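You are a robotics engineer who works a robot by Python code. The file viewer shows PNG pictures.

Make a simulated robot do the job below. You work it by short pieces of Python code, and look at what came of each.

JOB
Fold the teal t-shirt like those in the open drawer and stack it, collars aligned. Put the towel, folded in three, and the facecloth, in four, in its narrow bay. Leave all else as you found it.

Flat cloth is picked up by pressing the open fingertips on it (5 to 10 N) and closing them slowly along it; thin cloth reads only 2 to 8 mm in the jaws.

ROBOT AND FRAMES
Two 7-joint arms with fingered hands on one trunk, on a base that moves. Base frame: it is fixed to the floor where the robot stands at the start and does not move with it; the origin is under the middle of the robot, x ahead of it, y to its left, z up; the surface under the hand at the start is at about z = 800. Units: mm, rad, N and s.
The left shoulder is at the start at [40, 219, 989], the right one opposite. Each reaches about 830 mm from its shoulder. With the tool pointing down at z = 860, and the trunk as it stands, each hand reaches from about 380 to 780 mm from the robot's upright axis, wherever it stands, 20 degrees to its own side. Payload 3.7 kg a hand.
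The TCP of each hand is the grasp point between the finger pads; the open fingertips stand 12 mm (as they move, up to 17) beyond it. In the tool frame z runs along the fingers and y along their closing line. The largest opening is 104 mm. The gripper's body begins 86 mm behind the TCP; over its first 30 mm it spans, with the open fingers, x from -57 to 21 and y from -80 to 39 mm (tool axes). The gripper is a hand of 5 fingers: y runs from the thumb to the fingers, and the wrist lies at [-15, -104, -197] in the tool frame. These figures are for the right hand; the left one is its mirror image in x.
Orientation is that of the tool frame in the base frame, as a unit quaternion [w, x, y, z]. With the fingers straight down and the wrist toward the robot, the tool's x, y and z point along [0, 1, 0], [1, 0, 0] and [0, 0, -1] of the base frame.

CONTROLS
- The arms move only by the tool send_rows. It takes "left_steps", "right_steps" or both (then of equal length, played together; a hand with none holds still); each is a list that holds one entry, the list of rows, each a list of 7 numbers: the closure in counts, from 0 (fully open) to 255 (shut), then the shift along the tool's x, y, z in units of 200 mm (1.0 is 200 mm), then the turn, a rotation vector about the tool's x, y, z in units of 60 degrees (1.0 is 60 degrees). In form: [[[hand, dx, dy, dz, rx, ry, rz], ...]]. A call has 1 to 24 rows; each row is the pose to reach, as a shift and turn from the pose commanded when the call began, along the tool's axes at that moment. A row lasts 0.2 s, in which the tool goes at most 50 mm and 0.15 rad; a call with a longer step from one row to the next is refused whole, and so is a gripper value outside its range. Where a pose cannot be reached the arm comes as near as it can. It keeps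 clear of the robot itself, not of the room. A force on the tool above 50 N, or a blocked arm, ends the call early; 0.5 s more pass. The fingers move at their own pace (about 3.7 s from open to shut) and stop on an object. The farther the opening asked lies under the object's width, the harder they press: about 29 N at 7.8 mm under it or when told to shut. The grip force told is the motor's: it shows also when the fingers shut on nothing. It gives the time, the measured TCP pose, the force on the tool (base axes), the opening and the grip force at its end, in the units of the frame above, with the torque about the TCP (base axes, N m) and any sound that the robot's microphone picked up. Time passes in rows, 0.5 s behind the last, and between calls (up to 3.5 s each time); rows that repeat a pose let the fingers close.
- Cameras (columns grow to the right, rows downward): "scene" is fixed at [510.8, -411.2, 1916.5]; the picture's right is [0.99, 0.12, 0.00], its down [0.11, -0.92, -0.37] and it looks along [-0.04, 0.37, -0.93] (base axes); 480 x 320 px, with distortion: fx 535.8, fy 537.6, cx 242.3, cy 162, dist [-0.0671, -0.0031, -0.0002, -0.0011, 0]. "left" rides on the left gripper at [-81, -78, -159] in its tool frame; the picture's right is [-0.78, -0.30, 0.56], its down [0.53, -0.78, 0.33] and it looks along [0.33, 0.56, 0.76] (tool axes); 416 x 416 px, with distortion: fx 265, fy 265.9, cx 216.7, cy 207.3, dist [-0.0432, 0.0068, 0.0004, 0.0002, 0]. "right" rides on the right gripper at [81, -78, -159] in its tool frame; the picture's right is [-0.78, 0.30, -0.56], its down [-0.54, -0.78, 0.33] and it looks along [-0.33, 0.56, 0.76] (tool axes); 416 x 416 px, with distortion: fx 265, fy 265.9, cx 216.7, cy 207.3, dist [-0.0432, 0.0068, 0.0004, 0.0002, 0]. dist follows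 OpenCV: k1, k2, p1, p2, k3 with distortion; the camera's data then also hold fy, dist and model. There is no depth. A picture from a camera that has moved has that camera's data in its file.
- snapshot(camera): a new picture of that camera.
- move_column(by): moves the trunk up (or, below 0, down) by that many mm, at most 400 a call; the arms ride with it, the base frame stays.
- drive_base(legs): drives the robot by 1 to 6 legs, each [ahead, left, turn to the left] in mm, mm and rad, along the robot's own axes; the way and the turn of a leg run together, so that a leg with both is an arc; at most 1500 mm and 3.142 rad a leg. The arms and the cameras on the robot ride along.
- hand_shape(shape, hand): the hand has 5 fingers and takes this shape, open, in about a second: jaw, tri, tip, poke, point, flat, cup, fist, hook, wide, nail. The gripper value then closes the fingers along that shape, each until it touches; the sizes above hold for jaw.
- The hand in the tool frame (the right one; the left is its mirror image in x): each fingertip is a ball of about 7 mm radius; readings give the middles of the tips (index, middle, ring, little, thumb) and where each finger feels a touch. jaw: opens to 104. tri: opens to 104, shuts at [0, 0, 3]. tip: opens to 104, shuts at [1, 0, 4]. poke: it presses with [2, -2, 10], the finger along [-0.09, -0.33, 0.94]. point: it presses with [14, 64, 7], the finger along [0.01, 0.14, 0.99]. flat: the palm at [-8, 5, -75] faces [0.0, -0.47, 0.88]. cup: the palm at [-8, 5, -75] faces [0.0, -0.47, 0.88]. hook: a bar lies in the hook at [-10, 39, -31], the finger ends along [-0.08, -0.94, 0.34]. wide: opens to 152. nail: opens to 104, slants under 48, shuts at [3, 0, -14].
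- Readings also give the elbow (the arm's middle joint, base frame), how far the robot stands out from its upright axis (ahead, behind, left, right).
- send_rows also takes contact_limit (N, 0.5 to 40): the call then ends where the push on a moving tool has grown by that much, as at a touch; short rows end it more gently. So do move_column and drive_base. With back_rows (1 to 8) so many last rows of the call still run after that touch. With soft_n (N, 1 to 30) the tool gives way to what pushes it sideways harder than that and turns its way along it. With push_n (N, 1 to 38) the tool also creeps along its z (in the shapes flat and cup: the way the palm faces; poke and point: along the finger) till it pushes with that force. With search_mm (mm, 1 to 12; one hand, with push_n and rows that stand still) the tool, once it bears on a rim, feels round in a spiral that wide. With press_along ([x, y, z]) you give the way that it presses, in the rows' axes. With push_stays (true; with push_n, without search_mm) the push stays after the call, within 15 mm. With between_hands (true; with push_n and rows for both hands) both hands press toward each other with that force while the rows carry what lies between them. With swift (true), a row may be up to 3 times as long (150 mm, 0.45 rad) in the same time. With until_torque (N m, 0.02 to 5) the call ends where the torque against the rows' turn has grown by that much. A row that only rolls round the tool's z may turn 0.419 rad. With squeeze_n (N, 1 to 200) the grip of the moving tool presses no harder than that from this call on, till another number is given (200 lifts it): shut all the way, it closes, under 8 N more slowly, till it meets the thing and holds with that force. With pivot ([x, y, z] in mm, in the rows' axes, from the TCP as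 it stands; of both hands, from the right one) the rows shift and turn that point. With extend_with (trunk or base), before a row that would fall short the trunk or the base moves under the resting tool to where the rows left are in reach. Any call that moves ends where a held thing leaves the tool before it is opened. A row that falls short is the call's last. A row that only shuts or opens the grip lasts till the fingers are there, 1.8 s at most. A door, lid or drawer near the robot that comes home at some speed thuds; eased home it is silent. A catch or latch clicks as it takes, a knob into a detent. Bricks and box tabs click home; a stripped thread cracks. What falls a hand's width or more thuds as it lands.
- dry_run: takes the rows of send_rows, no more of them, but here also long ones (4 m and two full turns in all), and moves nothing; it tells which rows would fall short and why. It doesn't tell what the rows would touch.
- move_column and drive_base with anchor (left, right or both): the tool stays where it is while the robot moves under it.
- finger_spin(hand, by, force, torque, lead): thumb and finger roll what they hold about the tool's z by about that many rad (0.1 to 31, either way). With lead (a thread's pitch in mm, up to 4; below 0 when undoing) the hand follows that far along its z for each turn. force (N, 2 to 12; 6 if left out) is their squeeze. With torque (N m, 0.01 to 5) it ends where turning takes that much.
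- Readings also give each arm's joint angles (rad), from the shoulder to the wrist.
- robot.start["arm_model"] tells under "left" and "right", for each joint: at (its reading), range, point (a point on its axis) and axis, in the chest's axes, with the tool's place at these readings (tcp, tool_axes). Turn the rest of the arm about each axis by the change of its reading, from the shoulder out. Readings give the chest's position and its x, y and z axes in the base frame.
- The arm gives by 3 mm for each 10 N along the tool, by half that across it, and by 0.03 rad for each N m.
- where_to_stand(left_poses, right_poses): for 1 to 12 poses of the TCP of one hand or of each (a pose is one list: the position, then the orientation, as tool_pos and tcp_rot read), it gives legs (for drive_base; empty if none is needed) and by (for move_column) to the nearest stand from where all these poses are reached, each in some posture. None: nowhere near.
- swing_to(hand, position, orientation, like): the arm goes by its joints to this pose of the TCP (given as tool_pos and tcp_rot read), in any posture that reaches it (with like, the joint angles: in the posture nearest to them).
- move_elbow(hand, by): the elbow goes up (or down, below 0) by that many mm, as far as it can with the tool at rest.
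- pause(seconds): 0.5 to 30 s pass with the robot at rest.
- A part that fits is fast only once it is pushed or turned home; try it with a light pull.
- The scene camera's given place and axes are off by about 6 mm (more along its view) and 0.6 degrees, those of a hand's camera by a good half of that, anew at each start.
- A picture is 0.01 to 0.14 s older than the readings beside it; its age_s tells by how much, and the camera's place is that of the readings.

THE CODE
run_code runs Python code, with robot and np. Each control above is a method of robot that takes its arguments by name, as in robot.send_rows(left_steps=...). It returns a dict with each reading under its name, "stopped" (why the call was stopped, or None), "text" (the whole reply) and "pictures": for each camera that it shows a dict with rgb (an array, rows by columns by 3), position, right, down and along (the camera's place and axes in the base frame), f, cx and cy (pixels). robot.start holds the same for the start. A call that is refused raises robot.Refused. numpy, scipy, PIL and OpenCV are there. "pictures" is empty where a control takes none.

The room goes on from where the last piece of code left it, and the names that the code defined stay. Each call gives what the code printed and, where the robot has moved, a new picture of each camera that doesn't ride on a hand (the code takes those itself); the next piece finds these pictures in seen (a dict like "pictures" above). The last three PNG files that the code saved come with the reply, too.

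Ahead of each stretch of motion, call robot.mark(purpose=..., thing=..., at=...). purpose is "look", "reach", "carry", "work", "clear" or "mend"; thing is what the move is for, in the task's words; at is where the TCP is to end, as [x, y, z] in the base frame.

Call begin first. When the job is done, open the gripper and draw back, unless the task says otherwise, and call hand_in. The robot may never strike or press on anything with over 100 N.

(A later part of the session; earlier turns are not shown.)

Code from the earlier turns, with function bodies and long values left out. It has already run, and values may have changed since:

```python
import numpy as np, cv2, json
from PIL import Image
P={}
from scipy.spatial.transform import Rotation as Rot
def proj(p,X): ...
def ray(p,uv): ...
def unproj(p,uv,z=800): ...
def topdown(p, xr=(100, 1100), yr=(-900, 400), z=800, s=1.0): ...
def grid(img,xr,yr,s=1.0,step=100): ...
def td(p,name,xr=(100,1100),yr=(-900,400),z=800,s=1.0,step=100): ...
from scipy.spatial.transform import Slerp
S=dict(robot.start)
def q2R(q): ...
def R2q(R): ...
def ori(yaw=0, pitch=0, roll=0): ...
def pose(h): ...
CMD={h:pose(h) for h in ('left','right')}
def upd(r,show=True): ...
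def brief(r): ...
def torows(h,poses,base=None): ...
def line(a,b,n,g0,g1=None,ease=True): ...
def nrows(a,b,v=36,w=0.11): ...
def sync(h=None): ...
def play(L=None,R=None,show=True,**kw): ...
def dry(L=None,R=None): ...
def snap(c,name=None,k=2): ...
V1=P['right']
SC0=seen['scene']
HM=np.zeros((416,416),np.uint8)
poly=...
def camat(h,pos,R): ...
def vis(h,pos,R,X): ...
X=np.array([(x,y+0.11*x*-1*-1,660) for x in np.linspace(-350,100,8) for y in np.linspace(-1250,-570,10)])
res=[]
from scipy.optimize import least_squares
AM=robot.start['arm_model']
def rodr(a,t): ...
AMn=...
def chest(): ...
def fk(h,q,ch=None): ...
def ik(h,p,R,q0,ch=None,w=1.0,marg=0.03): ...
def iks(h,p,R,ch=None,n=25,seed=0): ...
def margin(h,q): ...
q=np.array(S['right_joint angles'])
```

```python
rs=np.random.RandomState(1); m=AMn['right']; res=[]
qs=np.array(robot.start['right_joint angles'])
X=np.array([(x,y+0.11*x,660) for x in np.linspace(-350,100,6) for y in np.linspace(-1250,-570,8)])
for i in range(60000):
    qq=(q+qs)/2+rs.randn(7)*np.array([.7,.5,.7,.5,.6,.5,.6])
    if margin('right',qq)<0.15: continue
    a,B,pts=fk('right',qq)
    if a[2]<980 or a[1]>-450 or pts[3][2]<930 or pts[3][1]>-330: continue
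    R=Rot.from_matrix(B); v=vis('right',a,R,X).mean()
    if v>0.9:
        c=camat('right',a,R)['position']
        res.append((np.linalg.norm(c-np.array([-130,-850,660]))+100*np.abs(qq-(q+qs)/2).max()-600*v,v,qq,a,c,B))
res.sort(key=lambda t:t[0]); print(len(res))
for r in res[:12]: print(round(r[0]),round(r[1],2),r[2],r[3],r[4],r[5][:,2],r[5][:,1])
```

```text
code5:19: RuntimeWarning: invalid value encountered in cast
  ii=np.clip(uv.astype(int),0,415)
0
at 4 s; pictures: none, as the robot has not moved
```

```python
import warnings; warnings.filterwarnings('ignore')
res=[]
for i in range(60000):
    qq=np.array([rs.uniform(0,2.9),rs.uniform(0.2,2.4),rs.uniform(-2.5,0.5),rs.uniform(.3,2.3),rs.uniform(-2.8,0),rs.uniform(0,1.9),rs.uniform(-2.95,-0.3)])
    a,B,pts=fk('right',qq)
    if a[2]<960 or a[1]>-450 or pts[3][2]<900 or pts[3][1]>-330: continue
    R=Rot.from_matrix(B); v=vis('right',a,R,X).mean()
    if v>0.7:
        c=camat('right',a,R)['position']
        res.append((np.linalg.norm(c-np.array([-130,-850,660]))+100*np.abs(qq-(q+qs)/2).max()-900*v,v,qq,a,c,B))
res.sort(key=lambda t:t[0]); print(len(res))
for r in res[:15]: print(round(r[0]),round(r[1],2),r[2],r[3],r[4],r[5][:,2],r[5][:,1])
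```

```text
47
-96 0.9 [ 0.78  2.39 -1.1   0.66 -1.25  1.66 -2.45] [-102.24 -762.   1039.35] [ -38.5  -790.91 1221.09] [ 0.27  0.25 -0.93] [-0.54 -0.76 -0.36]
-33 0.83 [ 0.72  2.22 -1.31  0.35 -1.05  1.64 -0.41] [-154.47 -838.57 1010.89] [-223.2  -791.42 1186.9 ] [ 0.08 -0.73 -0.68] [-0.27  0.64 -0.72]
-12 0.85 [ 0.89  2.13 -0.48  1.01 -2.13  1.83 -2.16] [  22.01 -797.18 1068.53] [ 128.71 -773.7  1229.74] [ 0.02 -0.01 -1.  ] [-0.54 -0.84 -0.  ]
-11 0.75 [ 1.28  2.17 -0.75  0.97 -1.94  1.82 -1.83] [  -8.99 -796.43  994.94] [  12.78 -818.3  1187.23] [ 0.48  0.03 -0.88] [-0.69 -0.61 -0.4 ]
0 0.88 [ 0.47  2.12 -0.55  1.22 -1.74  1.88 -2.77] [ 103.88 -715.06 1001.8 ] [ 261.67 -654.04 1098.26] [-0.66  0.23 -0.71] [ 0.1  -0.92 -0.39]
3 0.81 [ 0.86  1.87  0.39  0.44 -2.78  1.86 -0.71] [ -48.72 -874.79 1027.35] [-129.44 -837.83 1200.68] [ 0.34 -0.72 -0.61] [-0.49  0.42 -0.77]
11 0.75 [ 0.53  2.39 -1.7   0.78 -0.55  1.23 -0.82] [-127.71 -845.79  996.9 ] [-185.   -816.2  1180.66] [ 0.3  -0.69 -0.66] [-0.63  0.38 -0.68]
23 0.83 [ 0.93  1.95 -0.01  0.74 -2.52  1.87 -0.7 ] [ -14.82 -866.86 1096.  ] [ -67.12 -810.65 1274.97] [ 0.33 -0.77 -0.55] [-0.68  0.21 -0.7 ]
45 0.71 [ 1.41  2.07 -0.78  1.13 -2.37  1.83 -0.99] [ -10.03 -849.2  1015.14] [  -4.84 -818.02 1207.3 ] [ 0.35 -0.57 -0.74] [-0.93 -0.08 -0.37]
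49 0.81 [ 0.77  2.27 -0.79  2.21 -2.22  1.83 -1.82] [ 146.42 -643.04  969.44] [ 275.37 -506.04 1019.73] [-0.47 -0.43 -0.77] [ 0.2  -0.9   0.39]
50 0.79 [ 1.13  2.39 -0.48  0.53 -2.18  1.79 -1.84] [-245.62 -767.19 1071.49] [-251.28 -772.41 1266.08] [ 0.46 -0.36 -0.81] [-0.89 -0.16 -0.43]
50 0.75 [ 1.18  2.25 -0.47  0.65 -2.32  1.75 -1.49] [-187.79 -825.42 1060.79] [-190.97 -811.25 1255.  ] [ 0.38 -0.51 -0.78] [-0.91 -0.05 -0.41]
55 0.81 [ 2.65  1.34 -2.26  0.88 -2.77  1.9  -2.22] [ 200.68 -815.13 1033.81] [ 362.45 -758.8  1126.46] [-0.41 -0.18 -0.9 ] [-0.38 -0.86  0.34]
58 0.71 [ 0.35  1.97 -0.65  0.75 -2.06  1.62 -2.42] [  22.21 -844.25  977.44] [ 199.56 -825.16 1055.61] [-0.55  0.14 -0.83] [-0.39 -0.92  0.11]
59 0.79 [ 1.04  1.96 -0.12  0.94 -2.55  1.85 -2.9 ] [  -6.28 -807.72 1089.47] [ 104.05 -735.32 1232.69] [-0.14 -0.02 -0.99] [-0.1  -0.99  0.04]
at 4 s; pictures: none, as the robot has not moved
```

```python
for pos,o in [((-20,-760,1040),(-120,0,0)),((-50,-760,1040),(-120,-5,0)),((-30,-740,1020),(-120,0,0)),((-50,-740,1020),(-120,0,5)),((-50,-740,1020),(-120,0,-5))]:
    R=ori(*o); qq,e=ik('right',np.array(pos,float),R,np.array([0.89,2.13,-0.48,1.01,-2.13,1.7,-2.16]),w=0.3)
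    print(pos,o,vis('right',pos,R,X).mean(),qq,e,fk('right',qq)[2][3])
for t in np.linspace(0,1,6):
    a,B,pts=fk('right',q+(qq-q)*t); print(a,pts[3])
```

```text
(-20, -760, 1040) (-120, 0, 0) 0.9166666666666666 [ 1.16  2.29 -0.75  1.31 -2.05  1.84 -2.13] 0.0005670245015847459 [-136.01 -466.91 1082.54]
(-50, -760, 1040) (-120, -5, 0) 0.9166666666666666 [ 1.17  2.29 -0.72  1.19 -2.03  1.86 -2.25] 0.00048296739101292896 [-138.54 -465.86 1080.48]
(-30, -740, 1020) (-120, 0, 0) 0.8958333333333334 [ 1.25  2.36 -0.84  1.46 -2.02  1.84 -2.07] 0.0006710004342971354 [-160.14 -452.27 1070.92]
(-50, -740, 1020) (-120, 0, 5) 0.8958333333333334 [ 1.34  2.42 -0.85  1.49 -2.02  1.8  -2.08] 0.0007113633803986529 [-178.31 -440.68 1055.1 ]
(-50, -740, 1020) (-120, 0, -5) 0.8125 [ 1.21  2.37 -0.85  1.42 -2.03  1.85 -2.15] 0.0006227632101787271 [-158.9  -450.75 1077.97]
[ 377.61 -517.43 1233.13] [ 116.91 -417.05 1225.84]
[ 414.99 -563.71 1075.94] [ 144.35 -485.25 1128.26]
[ 369.01 -620.05  944.22] [ 105.54 -526.82 1034.45]
[ 251.68 -683.75  870.66] [  15.77 -536.    984.36]
[  91.83 -734.21  889.71] [ -87.33 -510.16 1000.74]
[ -50. -740. 1020.] [-158.9  -450.75 1077.97]
at 4 s; pictures: none, as the robot has not moved
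```

```python
robot.mark(purpose='look',thing='folded shirts and narrow bay in the open drawer',at=[-20,-760,1040])
try:
    r=upd(robot.swing_to(hand='right',position=[-20,-760,1040],orientation=R2q(ori(-120)),like=[1.16,2.29,-0.75,1.31,-2.05,1.84,-2.13])); sync()
    print(S['right_joint angles'])
    V2=snap('right','a.png',2.4)
    td(V2,'b.png',xr=(-600,300),yr=(-1500,-400),z=660,s=1)
except robot.Refused as e: print(e)
```

```text
t 9.4 stopped: None base [1.6, -2.3, -0.002] chest [-0.6, -1.8, 989.8]
  left [587.1, 105.9, 961.1] z [ 0.  0. -1.] y [ 1.   -0.01 -0.  ] F [0.1, 0.0, -0.1] gap 103.6 gf 0.0 elb [336.0, 332.2, 1013.3]
  right [-20.0, -759.7, 1039.8] z [ 0.  0. -1.] y [-0.5  -0.87 -0.  ] F [0.2, -0.1, 0.1] gap 103.6 gf 0.1 elb [-139.0, -462.0, 1090.2]
[1.133, 2.313, -0.761, 1.321, -2.007, 1.817, -2.115]
at 9 s; pictures: scene, a.png, b.png
```

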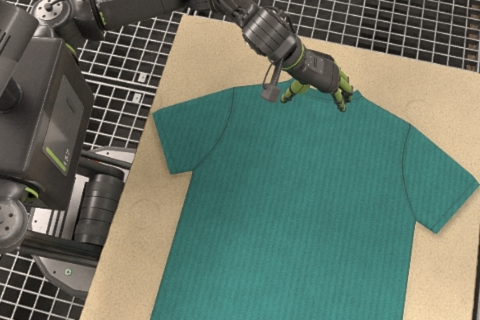

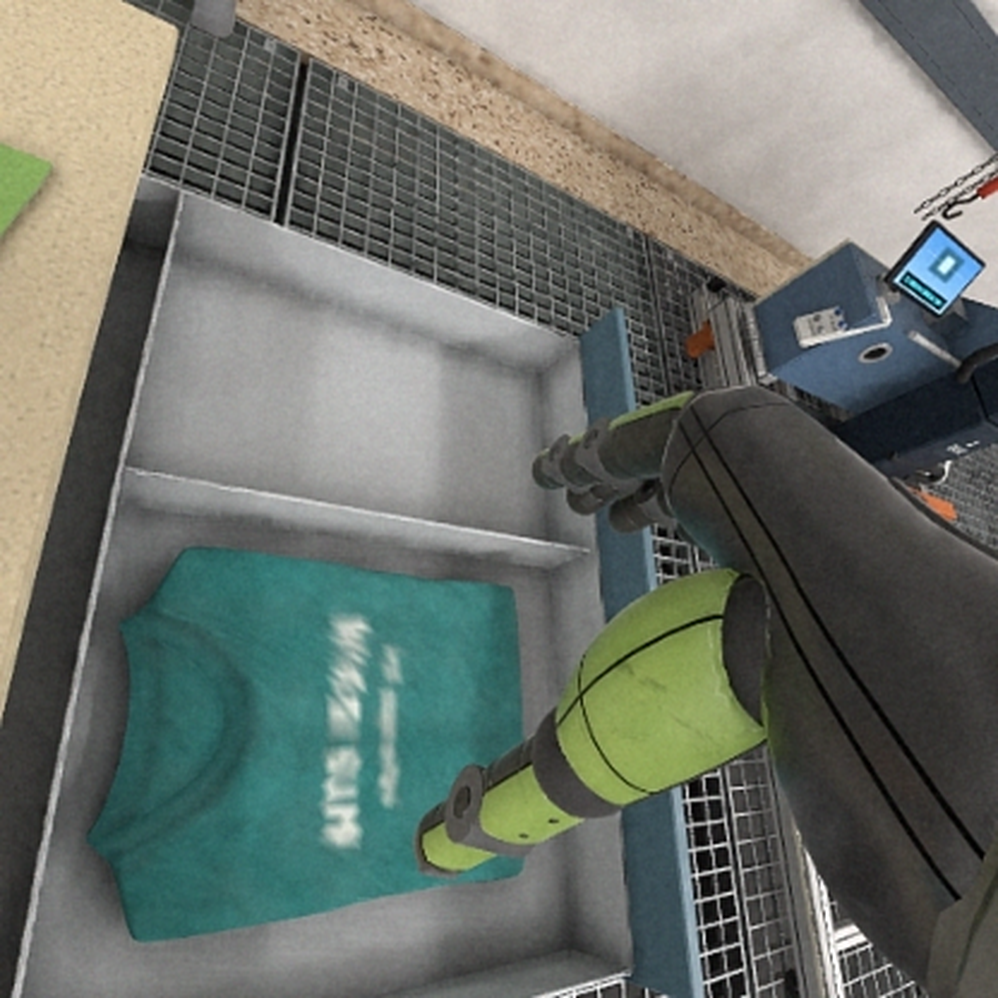

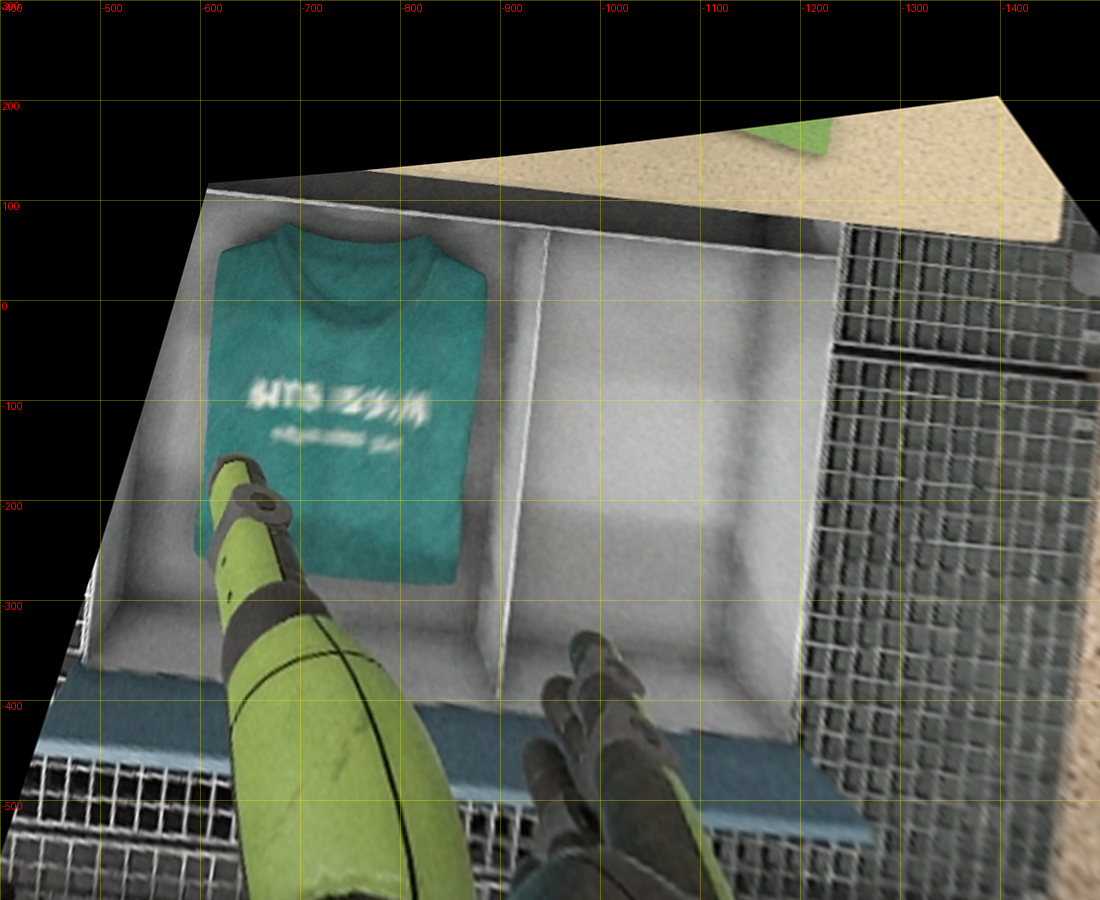

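```python
def tri(obs):
    A=np.zeros((3,3)); b=np.zeros(3); L=[]
    for p,uv in obs:
        d=ray(p,uv)[0]; d/=np.linalg.norm(d); M=np.eye(3)-np.outer(d,d); A+=M; b+=M@np.array(p['position']); L.append((M,np.array(p['position'])))
    x=np.linalg.solve(A,b); return x,[round(float(np.linalg.norm(M@(x-o))),1) for M,o in L]
def px(u,v,k=2.4): return ((u+0.5)/k-0.5,(v+0.5)/k-0.5)
print('corner',tri([(V1,px(700,838)),(V2,px(515,587))]))
print('H',tri([(V1,px(567,905)),(V2,px(340,835))]))
print('divider',tri([(V1,px(752,843)),(V2,px(588,550))]))
def crop(p,box,name,k=6):
    im=Image.fromarray(p['rgb']).crop(box); im.resize((im.width*k,im.height*k),Image.BICUBIC).save(name)
crop(V1,(150,290,350,416),'a.png'); crop(V2,(0,180,290,416),'b.png',4)
td(V1,'c.png',xr=(-500,300),yr=(-1400,-400),z=650,s=1)
```

```text
corner (array([-282.07, -851.65,  668.95]), [1.7, 1.7])
H (array([ -90.99, -656.92,  667.21]), [2.4, 2.4])
divider (array([-360.98, -885.88,  698.77]), [0.2, 0.2])
at 9 s; pictures: a.png, b.png, c.png
```

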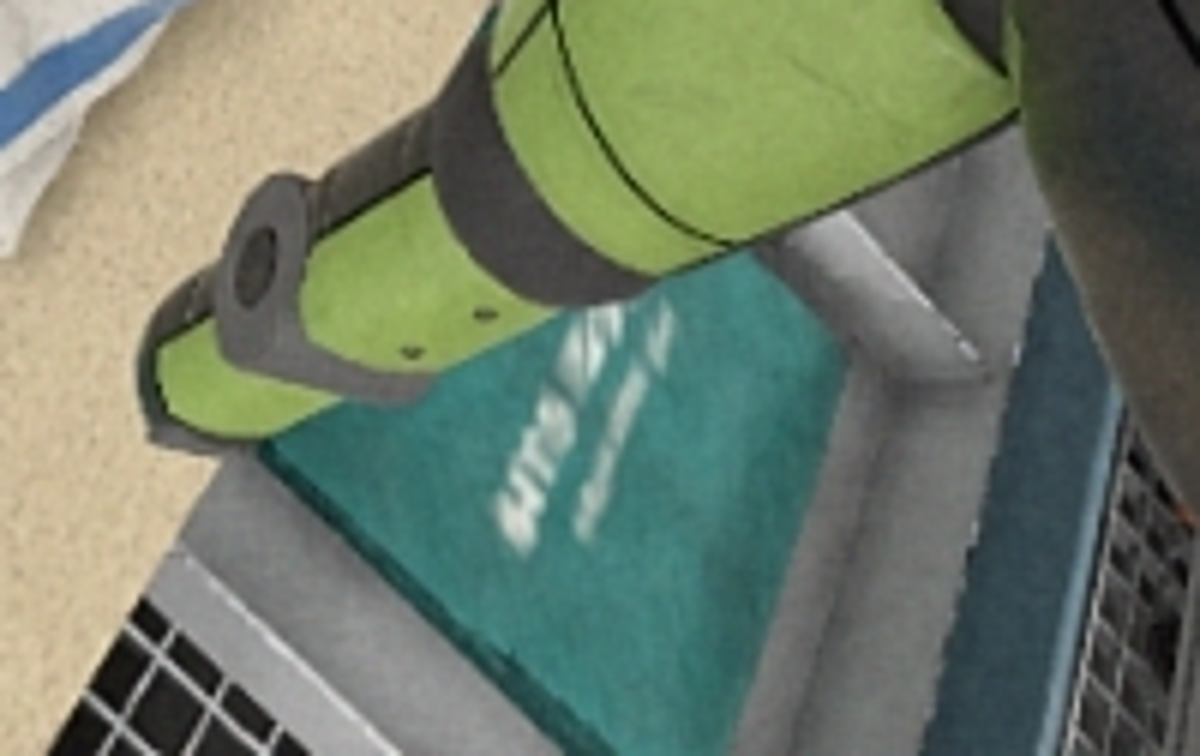

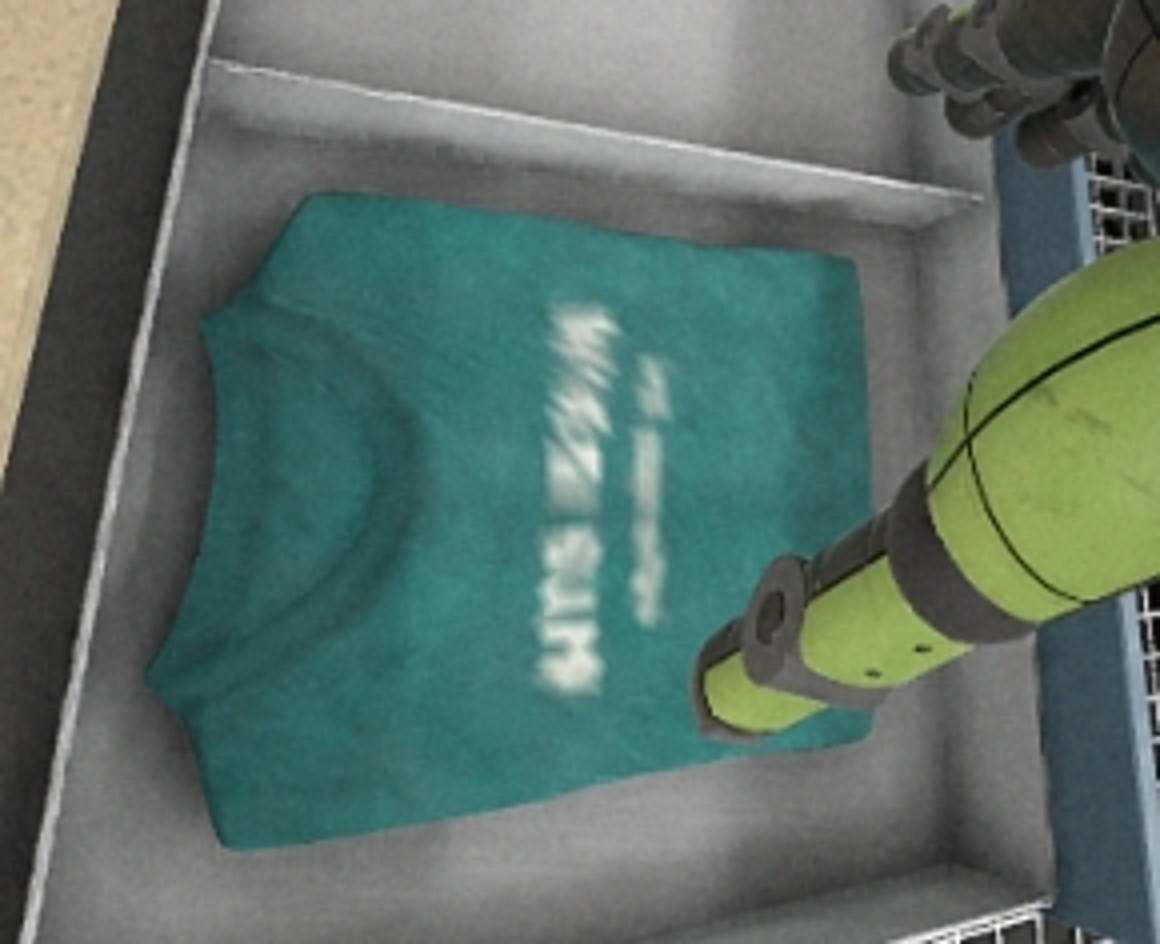

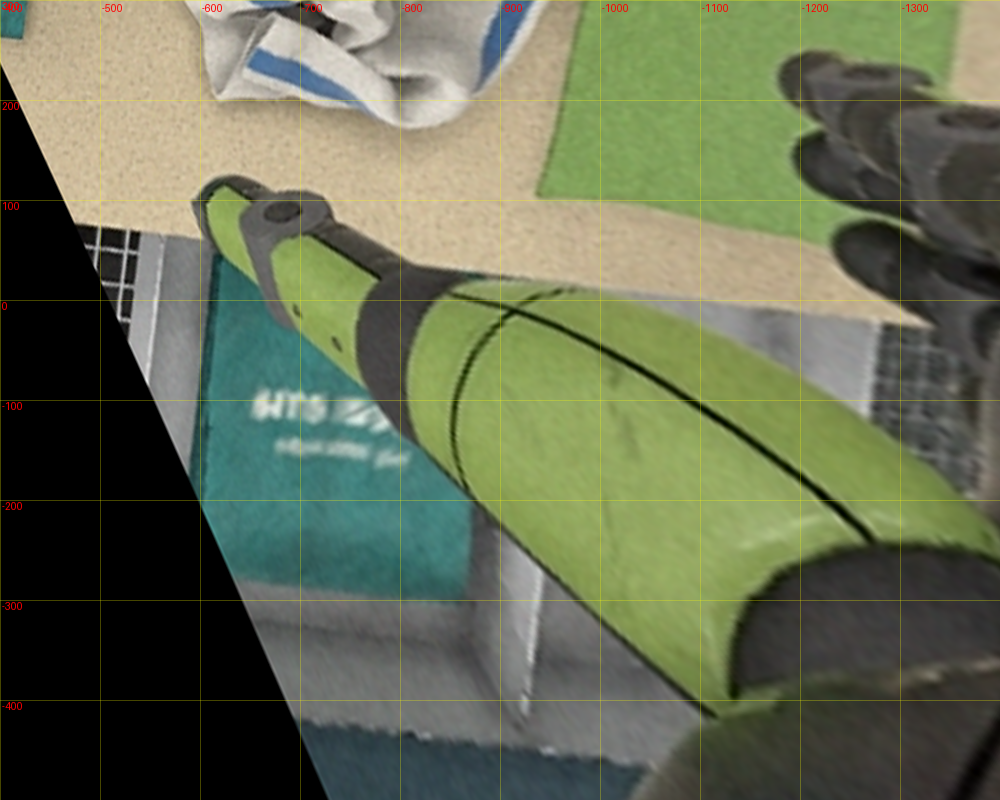

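```python
TH=np.radians(-6.5)
U=np.array([np.cos(TH),np.sin(TH),0]); Vv=np.array([-np.sin(TH),np.cos(TH),0])
def T(X): X=np.asarray(X,float); return np.stack([X@U,X@Vv,X[...,2]],-1)
def B(u,v,z): return U*u+Vv*v+np.array([0,0,z],float)
def tdT(p,name,ur,vr,z=800,s=1.0,step=100,ret=False):
    us=np.arange(ur[1],ur[0],-1/s); vs=np.arange(vr[1],vr[0],-1/s)
    Vg,Ug=np.meshgrid(vs,us)
    Xw=Ug[...,None]*U+Vg[...,None]*Vv+np.array([0,0,z])
    uv=np.nan_to_num(proj(p,Xw),nan=-10).astype(np.float32)
    img=cv2.remap(p['rgb'],uv[...,0],uv[...,1],cv2.INTER_CUBIC,borderValue=(0,0,0))
    if name: grid(img,ur,vr,s,step).save(name)
    if ret: return img
def up(p,u,v,z,k=2.4): return T(unproj(p,px(u,v,k),z))[0]
print('stack'); 
for uv in [(122,625),(88,838),(185,548),(137,940),(515,587),(522,873)]: print(up(V2,*uv,667))
print('divider top',up(V2,126,468,699),up(V2,588,550,699))
for z in (620,630,640): print('floor',z,up(V2,552,569,z),up(V2,572,948,z),up(V2,540,372,z),up(V2,165,257,z), up(V1,700,844,z))
for z in (700,710,720,730): print('wall',z,up(V2,181,193,z),up(V2,580,338,z),up(V2,630,974,z),up(V2,20,990,z),up(V1,435,914,z),up(V1,510,995,z))
for z in (750,770,790): print('front',z,up(V2,622,308,z),up(V2,692,980,z),up(V1,808,850,z),up(V1,780,990,z))
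print('table',up(V2,178,28,800),up(V2,0,690,800),up(V1,380,995,800),up(V1,655,530,800),up(V1,368,100,800))
tdT(SC0,'a.png',(150,1050),(-400,500),s=1.2,step=50)
tdT(V1,'b.png',(100,1050),(-1400,-300),s=1.1)
```

```text
stack
[ 157.36 -811.92  667.  ]
[ 154.42 -674.31  667.  ]
[ 124.78 -874.74  667.  ]
[ 117.08 -612.57  667.  ]
[-183.38 -879.36  667.  ]
[-181.27 -620.35  667.  ]
divider top [ 175.3  -918.77  699.  ] [-257.88 -921.01  699.  ]
floor 620 [-267.97 -921.39  620.  ] [-268.06 -540.45  620.  ] [ -265.69 -1193.01   620.  ] [  183.61 -1175.     620.  ] [-235.34 -905.43  620.  ]
floor 630 [-260.38 -917.86  630.  ] [-260.46 -543.5   630.  ] [ -258.14 -1184.78   630.  ] [  183.4  -1167.09   630.  ] [-225.91 -898.23  630.  ]
floor 640 [-252.78 -914.33  640.  ] [-252.86 -546.54  640.  ] [ -250.58 -1176.56   640.  ] [  183.19 -1159.17   640.  ] [-216.48 -891.03  640.  ]
wall 700 [  181.84 -1184.94   700.  ] [ -270.86 -1199.62   700.  ] [-269.41 -534.8   700.  ] [ 175.62 -602.42  700.  ] [ 146.66 -542.49  700.  ] [  24.23 -535.38  700.  ]
wall 710 [  181.64 -1175.56   710.  ] [ -261.99 -1189.95   710.  ] [-260.57 -538.45  710.  ] [ 175.54 -604.71  710.  ] [ 151.6  -539.77  710.  ] [  30.96 -532.76  710.  ]
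wall 720 [  181.43 -1166.18   720.  ] [ -253.12 -1180.27   720.  ] [-251.73 -542.1   720.  ] [ 175.46 -607.    720.  ] [ 156.53 -537.05  720.  ] [  37.69 -530.15  720.  ]
wall 730 [  181.23 -1156.8    730.  ] [ -244.25 -1170.59   730.  ] [-242.89 -545.75  730.  ] [ 175.38 -609.3   730.  ] [ 161.46 -534.32  730.  ] [  44.42 -527.53  730.  ]
front 750 [ -299.38 -1223.87   750.  ] [-293.37 -536.03  750.  ] [-319.54 -950.95  750.  ] [-314.37 -745.18  750.  ]
front 770 [ -278.4  -1201.28   770.  ] [-272.65 -544.09  770.  ] [-294.13 -932.14  770.  ] [-289.13 -732.89  770.  ]
front 790 [ -257.41 -1178.69   790.  ] [-251.93 -552.15  790.  ] [-268.73 -913.34  790.  ] [-263.88 -720.6   790.  ]
table [  209.9  -1253.04   800.  ] [ 207.43 -752.47  800.  ] [ 202.14 -443.06  800.  ] [  195.56 -1113.82   800.  ] [  997.03 -1281.9    800.  ]
at 9 s; pictures: a.png, b.png
```

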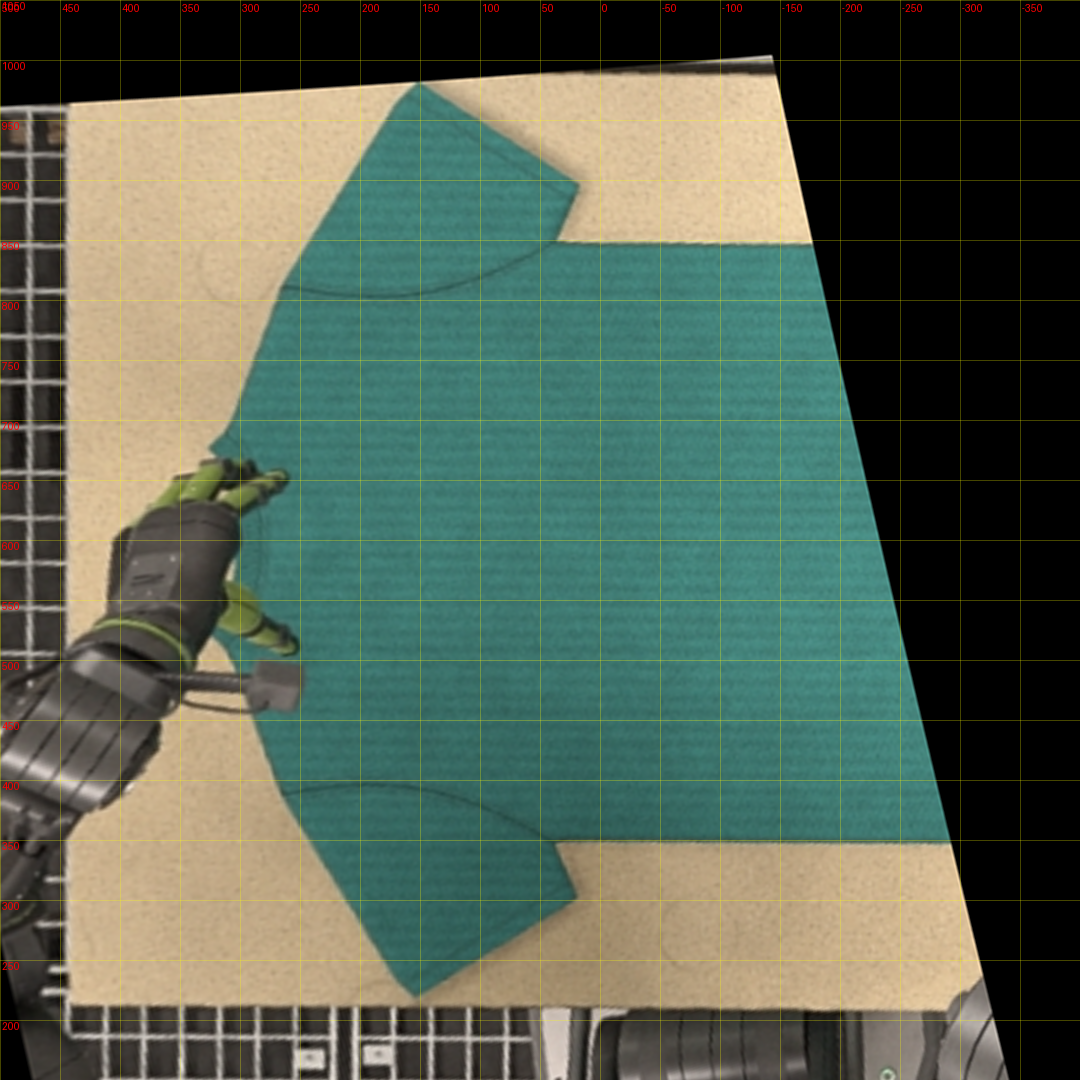

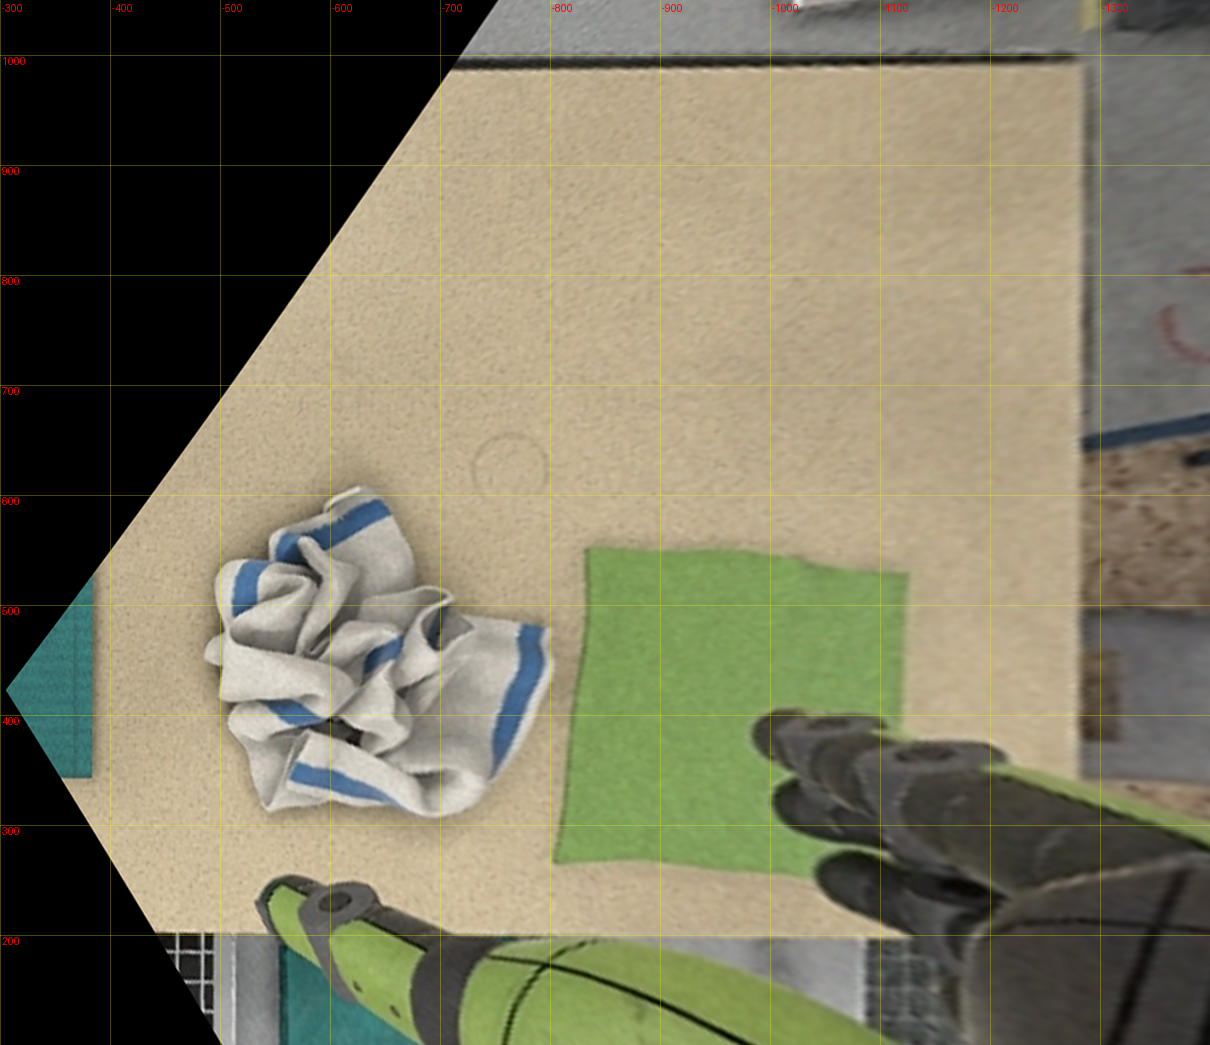

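```python
THd=np.degrees(TH)
def oT(yaw=0,pitch=0,roll=0): return ori(yaw+THd,pitch,roll)
def chT(u,v,z,hd=0):
    return B(u,v,z), Rot.from_euler('z',hd+THd,degrees=True).as_matrix()
QN={'left':np.array(robot.start['left_joint angles']),'right':np.array([1.618,0.415,-1.068,1.447,-1.0,1.703,-0.848])}
def track(h,poses,ch,q0,pr=True,w=0.5):
    q=q0.copy(); out=[]
    for p,R in [(x[0],x[1]) for x in poses]:
        q,e=ik(h,np.array(p,float),R,q,ch,w=w); out.append((q,e))
        if pr: print(h[0],T(p),'err',round(e,1),q,'m',round(margin(h,q),2),'elb',T(fk(h,q,ch)[2][3]))
    return out
# chest front from the scene picture
for z in (950,1000,1100): print(z,T(unproj(SC0,[(282/3,288/3),(232/3,500/3),(205/3,620/3)],z)))
for z in (500,600,700): print('knee',z,T(unproj(SC0,[(375/3,545/3),(315/3,740/3)],z)))
D=180
Lp=[(B(252,147,812),oT(-12)),(B(252-D,147,830),oT(-12)),(B(288,147,990),oT(0,-10)),(B(480,147,830),oT(10,-20))]
Rp=[(B(378,-366,812),oT(10)),(B(378-D,-366,830),oT(10)),(B(288,-366,880),oT(0,-10)),(B(365,-366,830),oT(-10,-30))]
for u0,z0 in [(-230,990),(-200,1080)]:
    print(u0,z0); track('left',Lp,chT(u0,-105,z0),QN['left']); track('right',Rp,chT(u0,-105,z0),QN['right'])
```

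```text
950 [[ 136.51   97.35  950.  ]
 [ 155.8   -57.59  950.  ]
 [ 166.35 -138.29  950.  ]]
1000 [[ 158.11   74.17 1000.  ]
 [ 176.41  -72.75 1000.  ]
 [ 186.41 -149.28 1000.  ]]
1100 [[ 201.31   27.8  1100.  ]
 [ 217.61 -103.09 1100.  ]
 [ 226.53 -171.26 1100.  ]]
knee 500 [[ 117.53   67.01  500.  ]
 [ 121.15 -122.41  500.  ]]
knee 600 [[ 148.34   37.52  600.  ]
 [ 151.72 -138.53  600.  ]]
knee 700 [[ 179.16    8.03  700.  ]
 [ 182.28 -154.64  700.  ]]
-230 990
l [252. 147. 812.] err 0.0 [ 1.24  1.12 -1.1   2.05  1.11 -1.28  0.7 ] m 0.46 elb [-42.96 393.15 948.18]
l [ 72. 147. 830.] err 36.1 [ 0.97  1.51 -0.72  2.48  1.44 -1.31  0.76] m 0.03 elb [-156.38  431.13  984.43]
l [288. 147. 990.] err 0.0 [ 1.65  0.75 -0.97  1.55  1.27 -1.88  0.66] m 0.13 elb [  49.86  319.79 1022.16]
l [480. 147. 830.] err 20.9 [ 1.62  0.11 -0.92  0.13  0.86 -1.33  0.17] m 0.1 elb [ 124.51  135.62 1019.66]
r [ 378. -366.  812.] err 0.0 [ 1.54  0.87 -1.47  1.49 -1.9   1.07 -2.63] m 0.37 elb [  28.59 -552.38  986.72]
r [ 198. -366.  830.] err 0.0 [ 1.57  1.3  -1.43  2.25 -1.95  1.22 -2.31] m 0.27 elb [ -88.13 -623.59  994.08]
r [ 288. -366.  880.] err 0.0 [ 1.7   0.95 -1.42  1.73 -1.78  1.47 -2.37] m 0.53 elb [   6.59 -569.88 1020.48]
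r [ 365. -366.  830.] err 0.0 [ 1.63  0.53 -1.45  0.89 -1.68  1.61 -2.61] m 0.39 elb [  92.12 -465.28 1010.99]
-200 1080
l [252. 147. 812.] err 0.0 [ 1.09  1.2  -1.28  2.14  0.88 -1.06  0.84] m 0.38 elb [ -40.26  403.73 1024.29]
l [ 72. 147. 830.] err 53.9 [ 0.42  1.69 -0.73  2.48  1.13 -0.8   0.76] m 0.03 elb [-157.72  431.87 1108.37]
l [288. 147. 990.] err 0.0 [ 1.38  0.88 -0.89  1.84  1.2  -1.8   0.77] m 0.21 elb [  51.67  349.32 1051.07]
l [480. 147. 830.] err 0.1 [ 1.47  0.17 -1.08  0.23  1.02 -1.29  0.22] m 0.2 elb [ 153.78  150.29 1058.04]
r [ 378. -366.  812.] err 0.0 [ 1.41  0.94 -1.57  1.61 -2.05  0.9  -2.48] m 0.53 elb [  40.16 -566.65 1048.7 ]
r [ 198. -366.  830.] err 0.0 [ 1.37  1.37 -1.58  2.34 -2.27  1.04 -2.16] m 0.17 elb [ -79.57 -629.72 1064.84]
r [ 288. -366.  880.] err 0.0 [ 1.54  1.05 -1.5   1.91 -1.93  1.31 -2.25] m 0.6 elb [  12.74 -588.89 1078.05]
r [ 365. -366.  830.] err 0.0 [ 1.48  0.65 -1.49  1.14 -1.72  1.46 -2.48] m 0.52 elb [ 101.66 -499.94 1058.09]
at 9 s; pictures: none, as the robot has not moved
```

```python
def basepose():
    x,y,h=S['robot x, y, heading']; return np.array([x,y,0.]),h
def via_future(p,R,u,v,hd=0):
    # pose that, after driving to (u,v,hd), becomes (p,R)
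    b,h=basepose(); Rf=Rot.from_euler('z',np.radians(hd)+TH); Rn=Rot.from_euler('z',h); M=Rn*Rf.inv()
    return b+M.apply(np.array(p)-B(u,v,0)), M*R
def leg_to(u,v,hd=0):
    b,h=basepose(); th=np.radians(hd)+TH-h
    d=Rot.from_euler('z',-(h+th/2)).apply(B(u,v,0)-b)[:2]
    k=1 if abs(th)<1e-4 else (th/2)/np.sin(th/2)
    return [float(d[0]*k),float(d[1]*k),float(th)]
def drive(u,v,hd=0,**kw):
    l=leg_to(u,v,hd); print('leg',np.round(l,3)); r=upd(robot.drive_base(legs=[l],**kw)); sync()
    b,h=basepose(); print('base T',T(b),np.degrees(h-TH)); return r
def cnt(gap): return float(np.clip(255*(1-gap/104),0,255))
from scipy.interpolate import CubicSpline, PchipInterpolator
from scipy.spatial.transform import RotationSpline
def spline(start,way,n,g0=None,g1=None,ease=0.5,ts=None):
    ps=np.array([start[0]]+[w[0] for w in way],float); Rs=Rot.concatenate([start[1]]+[w[1] for w in way])
    if ts is None:
        d=np.array([np.linalg.norm(ps[i+1]-ps[i])+250*(Rs[i].inv()*Rs[i+1]).magnitude()*0.5+1e-3 for i in range(len(way))]); ts=np.r_[0,np.cumsum(d)]/d.sum()
    cs=PchipInterpolator(ts,ps); sl=Slerp(ts,Rs); out=[]
    for i in range(1,n+1):
        t=i/n; t=(1-ease)*t+ease*(0.5-0.5*np.cos(np.pi*t)); t=min(t,ts[-1])
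        out.append((cs(t),sl(t),g0+((g0 if g1 is None else g1)-g0)*i/n))
    return out
def steps(h,Q):
    pr=CMD[h]; m=0;w=0
    for q in Q:
        m=max(m,np.linalg.norm(q[0]-pr[0])); w=max(w,(pr[1].inv()*q[1]).magnitude()); pr=q
    return round(m,1),round(w,3)
BU,BV=-330,-105
Lr=via_future(B(250,147,900),oT(-12),BU,BV); Rr=via_future(B(378,-366,900),oT(10),BU,BV)
print(Lr[0],Rr[0])
L=line(CMD['left'],Lr,24,0,cnt(36))
R=spline(CMD['right'],[((330,-680,990),ori(-70)),((600,-440,940),ori(-22)),Rr],24,0,cnt(36),ease=0.2)
print(steps('left',L),steps('right',R)); dry(L,R)
```

```text
[582.1  248.54 900.  ] [ 709.08 -264.72  900.  ]
(np.float64(8.3), 0.011) (np.float64(45.9), 0.102)
right hand would fall short: row 23, 24 (row 23: joint 1, 2 at its end (1 is at the shoulder); short by 17.0 mm and 0.052 rad; another posture of the arm reaches the last pose; with extend_with the robot looks for a place from which the rows are in reach)
left fingertips at the last pose, as now bent (base frame): [[638.0, 231.0, 897.0], [643.0, 248.0, 896.0], [647.0, 264.0, 900.0], [647.0, 280.0, 919.0], [525.0, 262.0, 898.0]]
right fingertips at the last pose, as now bent (base frame): [[767.0, -253.0, 894.0], [771.0, -269.0, 893.0], [774.0, -286.0, 897.0], [774.0, -301.0, 917.0], [653.0, -278.0, 896.0]]
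at 9 s; pictures: scene
```

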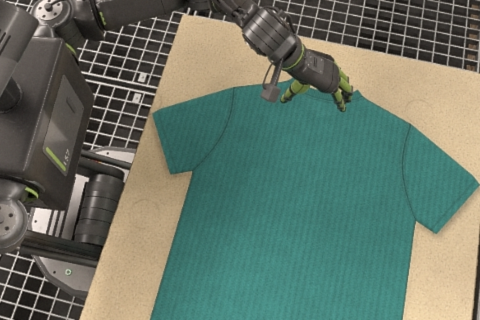

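```python
for q0 in ([1.5,0.6,-1.2,1.1,-1.5,1.4,-2.5],[1.54,0.87,-1.47,1.49,-1.9,1.07,-2.63],[1.2,0.5,-0.8,1.1,-1.1,1.6,-2.5]):
    qq,e=ik('right',Rr[0],Rr[1],np.array(q0),w=0.5); print(qq,e,fk('right',qq)[2][3])
qn=np.array(S['right_joint angles'])
qq,e=ik('right',Rr[0],Rr[1],np.array([1.5,0.6,-1.2,1.1,-1.5,1.4,-2.5]),w=0.5)
for t in np.linspace(0,1,7): print(fk('right',qn+(qq-qn)*t)[0])
for way in ([((330,-680,990),ori(-70)),((580,-440,940),ori(-15)),Rr],[((300,-620,980),ori(-60)),((520,-400,930),ori(-10)),Rr],[((250,-560,980),ori(-50)),((480,-380,930),ori(0)),Rr]):
    R=spline(CMD['right'],way,24,0,cnt(36),ease=0.2); print(steps('right',R)); dry(None,R)
```

```text
[ 1.78  0.51 -1.65  0.81 -1.57  1.06 -2.97] 7.628601161250001 [ 318.12 -358.07 1048.95]
[ 1.78  0.51 -1.65  0.81 -1.57  1.06 -2.97] 7.628599698309975 [ 318.12 -358.08 1048.96]
[ 1.78  0.51 -1.65  0.81 -1.57  1.06 -2.97] 7.628608442510217 [ 318.12 -358.08 1048.93]
[ -21.68 -758.38 1041.12]
[ 120.28 -774.35  938.  ]
[ 275.74 -737.78  867.34]
[ 424.67 -656.83  833.11]
[ 551.39 -542.98  832.19]
[ 646.32 -408.26  857.18]
[ 705.6  -263.    899.27]
(np.float64(43.4), 0.115)
right hand would fall short: row 23, 24 (row 23: joint 1, 2 at its end (1 is at the shoulder); short by 9.0 mm and 0.017 rad; another posture of the arm reaches the last pose; with extend_with the robot looks for a place from which the rows are in reach)
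right fingertips at the last pose, as now bent (base frame): [[767.0, -253.0, 894.0], [771.0, -269.0, 893.0], [774.0, -286.0, 897.0], [774.0, -301.0, 917.0], [653.0, -278.0, 896.0]]
(np.float64(41.1), 0.117)
right hand would fall short: row 24 (row 24: joint 7 at its end (1 is at the shoulder); short by 9.0 mm and 0.017 rad; another posture of the arm reaches the last pose; with extend_with the robot looks for a place from which the rows are in reach)
right fingertips at the last pose, as now bent (base frame): [[767.0, -253.0, 894.0], [771.0, -269.0, 893.0], [774.0, -286.0, 897.0], [774.0, -301.0, 917.0], [653.0, -278.0, 896.0]]
(np.float64(42.6), 0.133)
right hand would fall short: row 24 (row 24: joint 7 at its end (1 is at the shoulder); short by 11.0 mm and 0.017 rad; another posture of the arm reaches the last pose; with extend_with the robot looks for a place from which the rows are in reach)
right fingertips at the last pose, as now bent (base frame): [[767.0, -253.0, 894.0], [771.0, -269.0, 893.0], [774.0, -286.0, 897.0], [774.0, -301.0, 917.0], [653.0, -278.0, 896.0]]
at 9 s; pictures: scene
```

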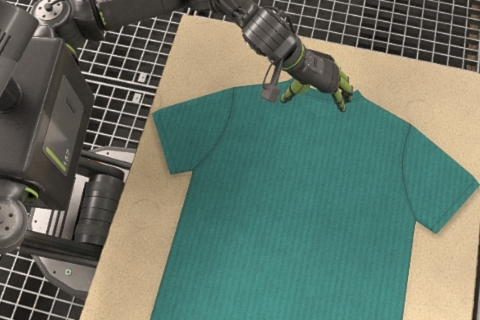

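```python
QN['right']=QN['left'].copy()
Rr=via_future(B(378,-366,930),oT(10),BU,BV)
qq,e=ik('right',Rr[0],Rr[1],np.array([1.5,0.6,-1.2,1.1,1.4,-1.4,0.4]),w=0.5); print(qq,e,fk('right',qq)[2][3])
for t in np.linspace(0,1,11):
    a,Bm,pts=fk('right',qn+(qq-qn)*t); print(a,Bm[:,2],pts[5])
```

```text
[ 1.7   0.42 -1.23  0.63  1.3  -1.26  0.02] 0.003807248649390822 [ 331.76 -331.97 1036.65]
[ -21.68 -758.38 1041.12] [ 0.  0. -1.] [  16.46 -660.63 1238.7 ]
[ 153.74 -775.37 1002.59] [ 0.5   0.11 -0.86] [  70.62 -694.82 1194.03]
[ 314.02 -748.84 1022.77] [ 0.85  0.3  -0.43] [ 136.03 -713.07 1153.48]
[ 429.94 -717.95 1083.48] [0.92 0.35 0.15] [ 209.21 -714.16 1119.69]
[ 503.83 -709.63 1144.91] [0.77 0.13 0.63] [ 286.18 -697.71 1094.55]
[ 558.9  -720.79 1170.49] [ 0.56 -0.3   0.77] [ 362.72 -664.09 1079.13]
[ 616.56 -722.64 1146.07] [ 0.44 -0.72  0.54] [ 434.65 -614.44 1073.6 ]
[ 679.35 -681.57 1083.44] [ 0.44 -0.9   0.04] [ 498.15 -550.5  1077.33]
[ 730.04 -581.17 1009.94] [ 0.43 -0.75 -0.49] [ 549.9  -474.55 1088.9 ]
[ 744.75 -431.88  953.19] [ 0.3  -0.39 -0.87] [ 587.35 -389.24 1106.35]
[ 709.07 -264.72  930.  ] [ 0. -0. -1.] [ 608.72 -297.45 1127.26]
at 9 s; pictures: none, as the robot has not moved
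```

```python
robot.mark(purpose='reach',thing='near hem corner and sleeve of the teal t-shirt',at=[float(x) for x in B(378,-366,930)])
try:
    r=upd(robot.swing_to(hand='right',position=[float(x) for x in Rr[0]],orientation=R2q(Rr[1]),like=[float(x) for x in qq])); sync()
    print(S['right_joint angles'])
except robot.Refused as e: print('REF',e)
```

```text
t 16.9 stopped: None base [1.6, -2.3, -0.002] chest [2.5, -0.6, 988.3]
  left [588.6, 106.2, 960.4] z [-0.  0. -1.] y [ 1.   -0.01 -0.  ] F [0.0, 0.3, 0.0] gap 103.6 gf 0.0 elb [336.1, 330.9, 1012.9]
  right [708.8, -264.2, 929.8] z [ 0.  0. -1.] y [0.99 0.17 0.  ] F [0.3, 0.0, 0.1] gap 103.6 gf 0.0 elb [331.1, -339.1, 1032.9]
[1.695, 0.447, -1.204, 0.696, 1.279, -1.274, 0.056]
at 17 s; pictures: scene
```

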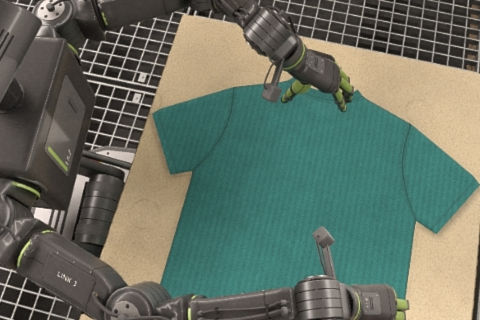

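```python
r=drive(BU,BV)
robot.mark(purpose='reach',thing='near sleeve tip and hem corner of the teal t-shirt',at=[float(x) for x in B(250,147,870)])
L=line(CMD['left'],(B(250,147,870),oT(-12)),12,0,cnt(36)); R=line(CMD['right'],(B(378,-366,870),oT(10)),12,0,cnt(36))
if not r['stopped']:
    play(L,R)
    print(S['left_fingertips'],S['right_fingertips'],S['left_joint angles'],S['right_joint angles'],S['stands out'])
    pl=snap('left'); pr=snap('right')
    Image.fromarray(np.hstack([pl['rgb'],pr['rgb']])).resize((1664,832),Image.LANCZOS).save('a.png')
    tdT(pl,'b.png',(150,500),(-50,300),s=2.5,step=50); tdT(pr,'c.png',(250,600),(-500,-150),s=2.5,step=50)
```

```text
leg [-337.24  -84.3    -0.11]
t 19.8 stopped: None base [-336.2, -65.1, -0.112] chest [-335.5, -66.9, 988.3]
  left [258.7, -25.1, 960.2] z [-0.  0. -1.] y [ 0.99 -0.12 -0.  ] F [0.1, 0.1, 0.0] gap 103.6 gf 0.1 elb [32.9, 226.0, 1012.8]
  right [337.8, -407.4, 929.7] z [ 0.  0. -1.] y [1.   0.06 0.  ] F [0.1, 0.1, 0.1] gap 103.6 gf 0.0 elb [-46.0, -438.9, 1033.2]
base T [-326.67 -102.74    0.  ] 0.08287269453478012
t 23.3 stopped: None base [-336.3, -65.1, -0.112] chest [-335.6, -66.3, 988.0]
  left [263.6, 118.3, 871.5] z [ 0.  0. -1.] y [ 0.95 -0.31 -0.  ] F [0.1, 0.1, -0.1] gap 35.5 gf 0.0 elb [-29.8, 348.0, 952.0]
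  right [333.5, -405.9, 870.5] z [ 0. -0. -1.] y [1.   0.06 0.  ] F [0.2, -0.1, 0.1] gap 36.8 gf 0.1 elb [-54.9, -459.0, 996.2]
   ["left joints allow a turn about the tool's z of: [1.745, -2.443]", "right joints allow a turn about the tool's z of: [1.222, -0.524]"]
[[-5.7, 24.5, 4.0], [11.6, 24.9, 4.5], [27.1, 26.5, 0.4], [43.2, 28.2, -11.9], [-0.2, -25.5, 3.1]] [[6.3, 25.1, 4.5], [-11.2, 25.5, 3.4], [-27.4, 26.1, 0.0], [-43.2, 26.8, -11.4], [0.2, -26.2, 2.5]] [1.354, 0.845, -0.986, 1.628, 1.138, -1.421, 0.459] [1.571, 0.517, -1.204, 0.846, 1.236, -1.199, 0.131] [770.0, 430.0, 520.0, 430.0]
at 23 s; pictures: scene, a.png, b.png, c.png
```

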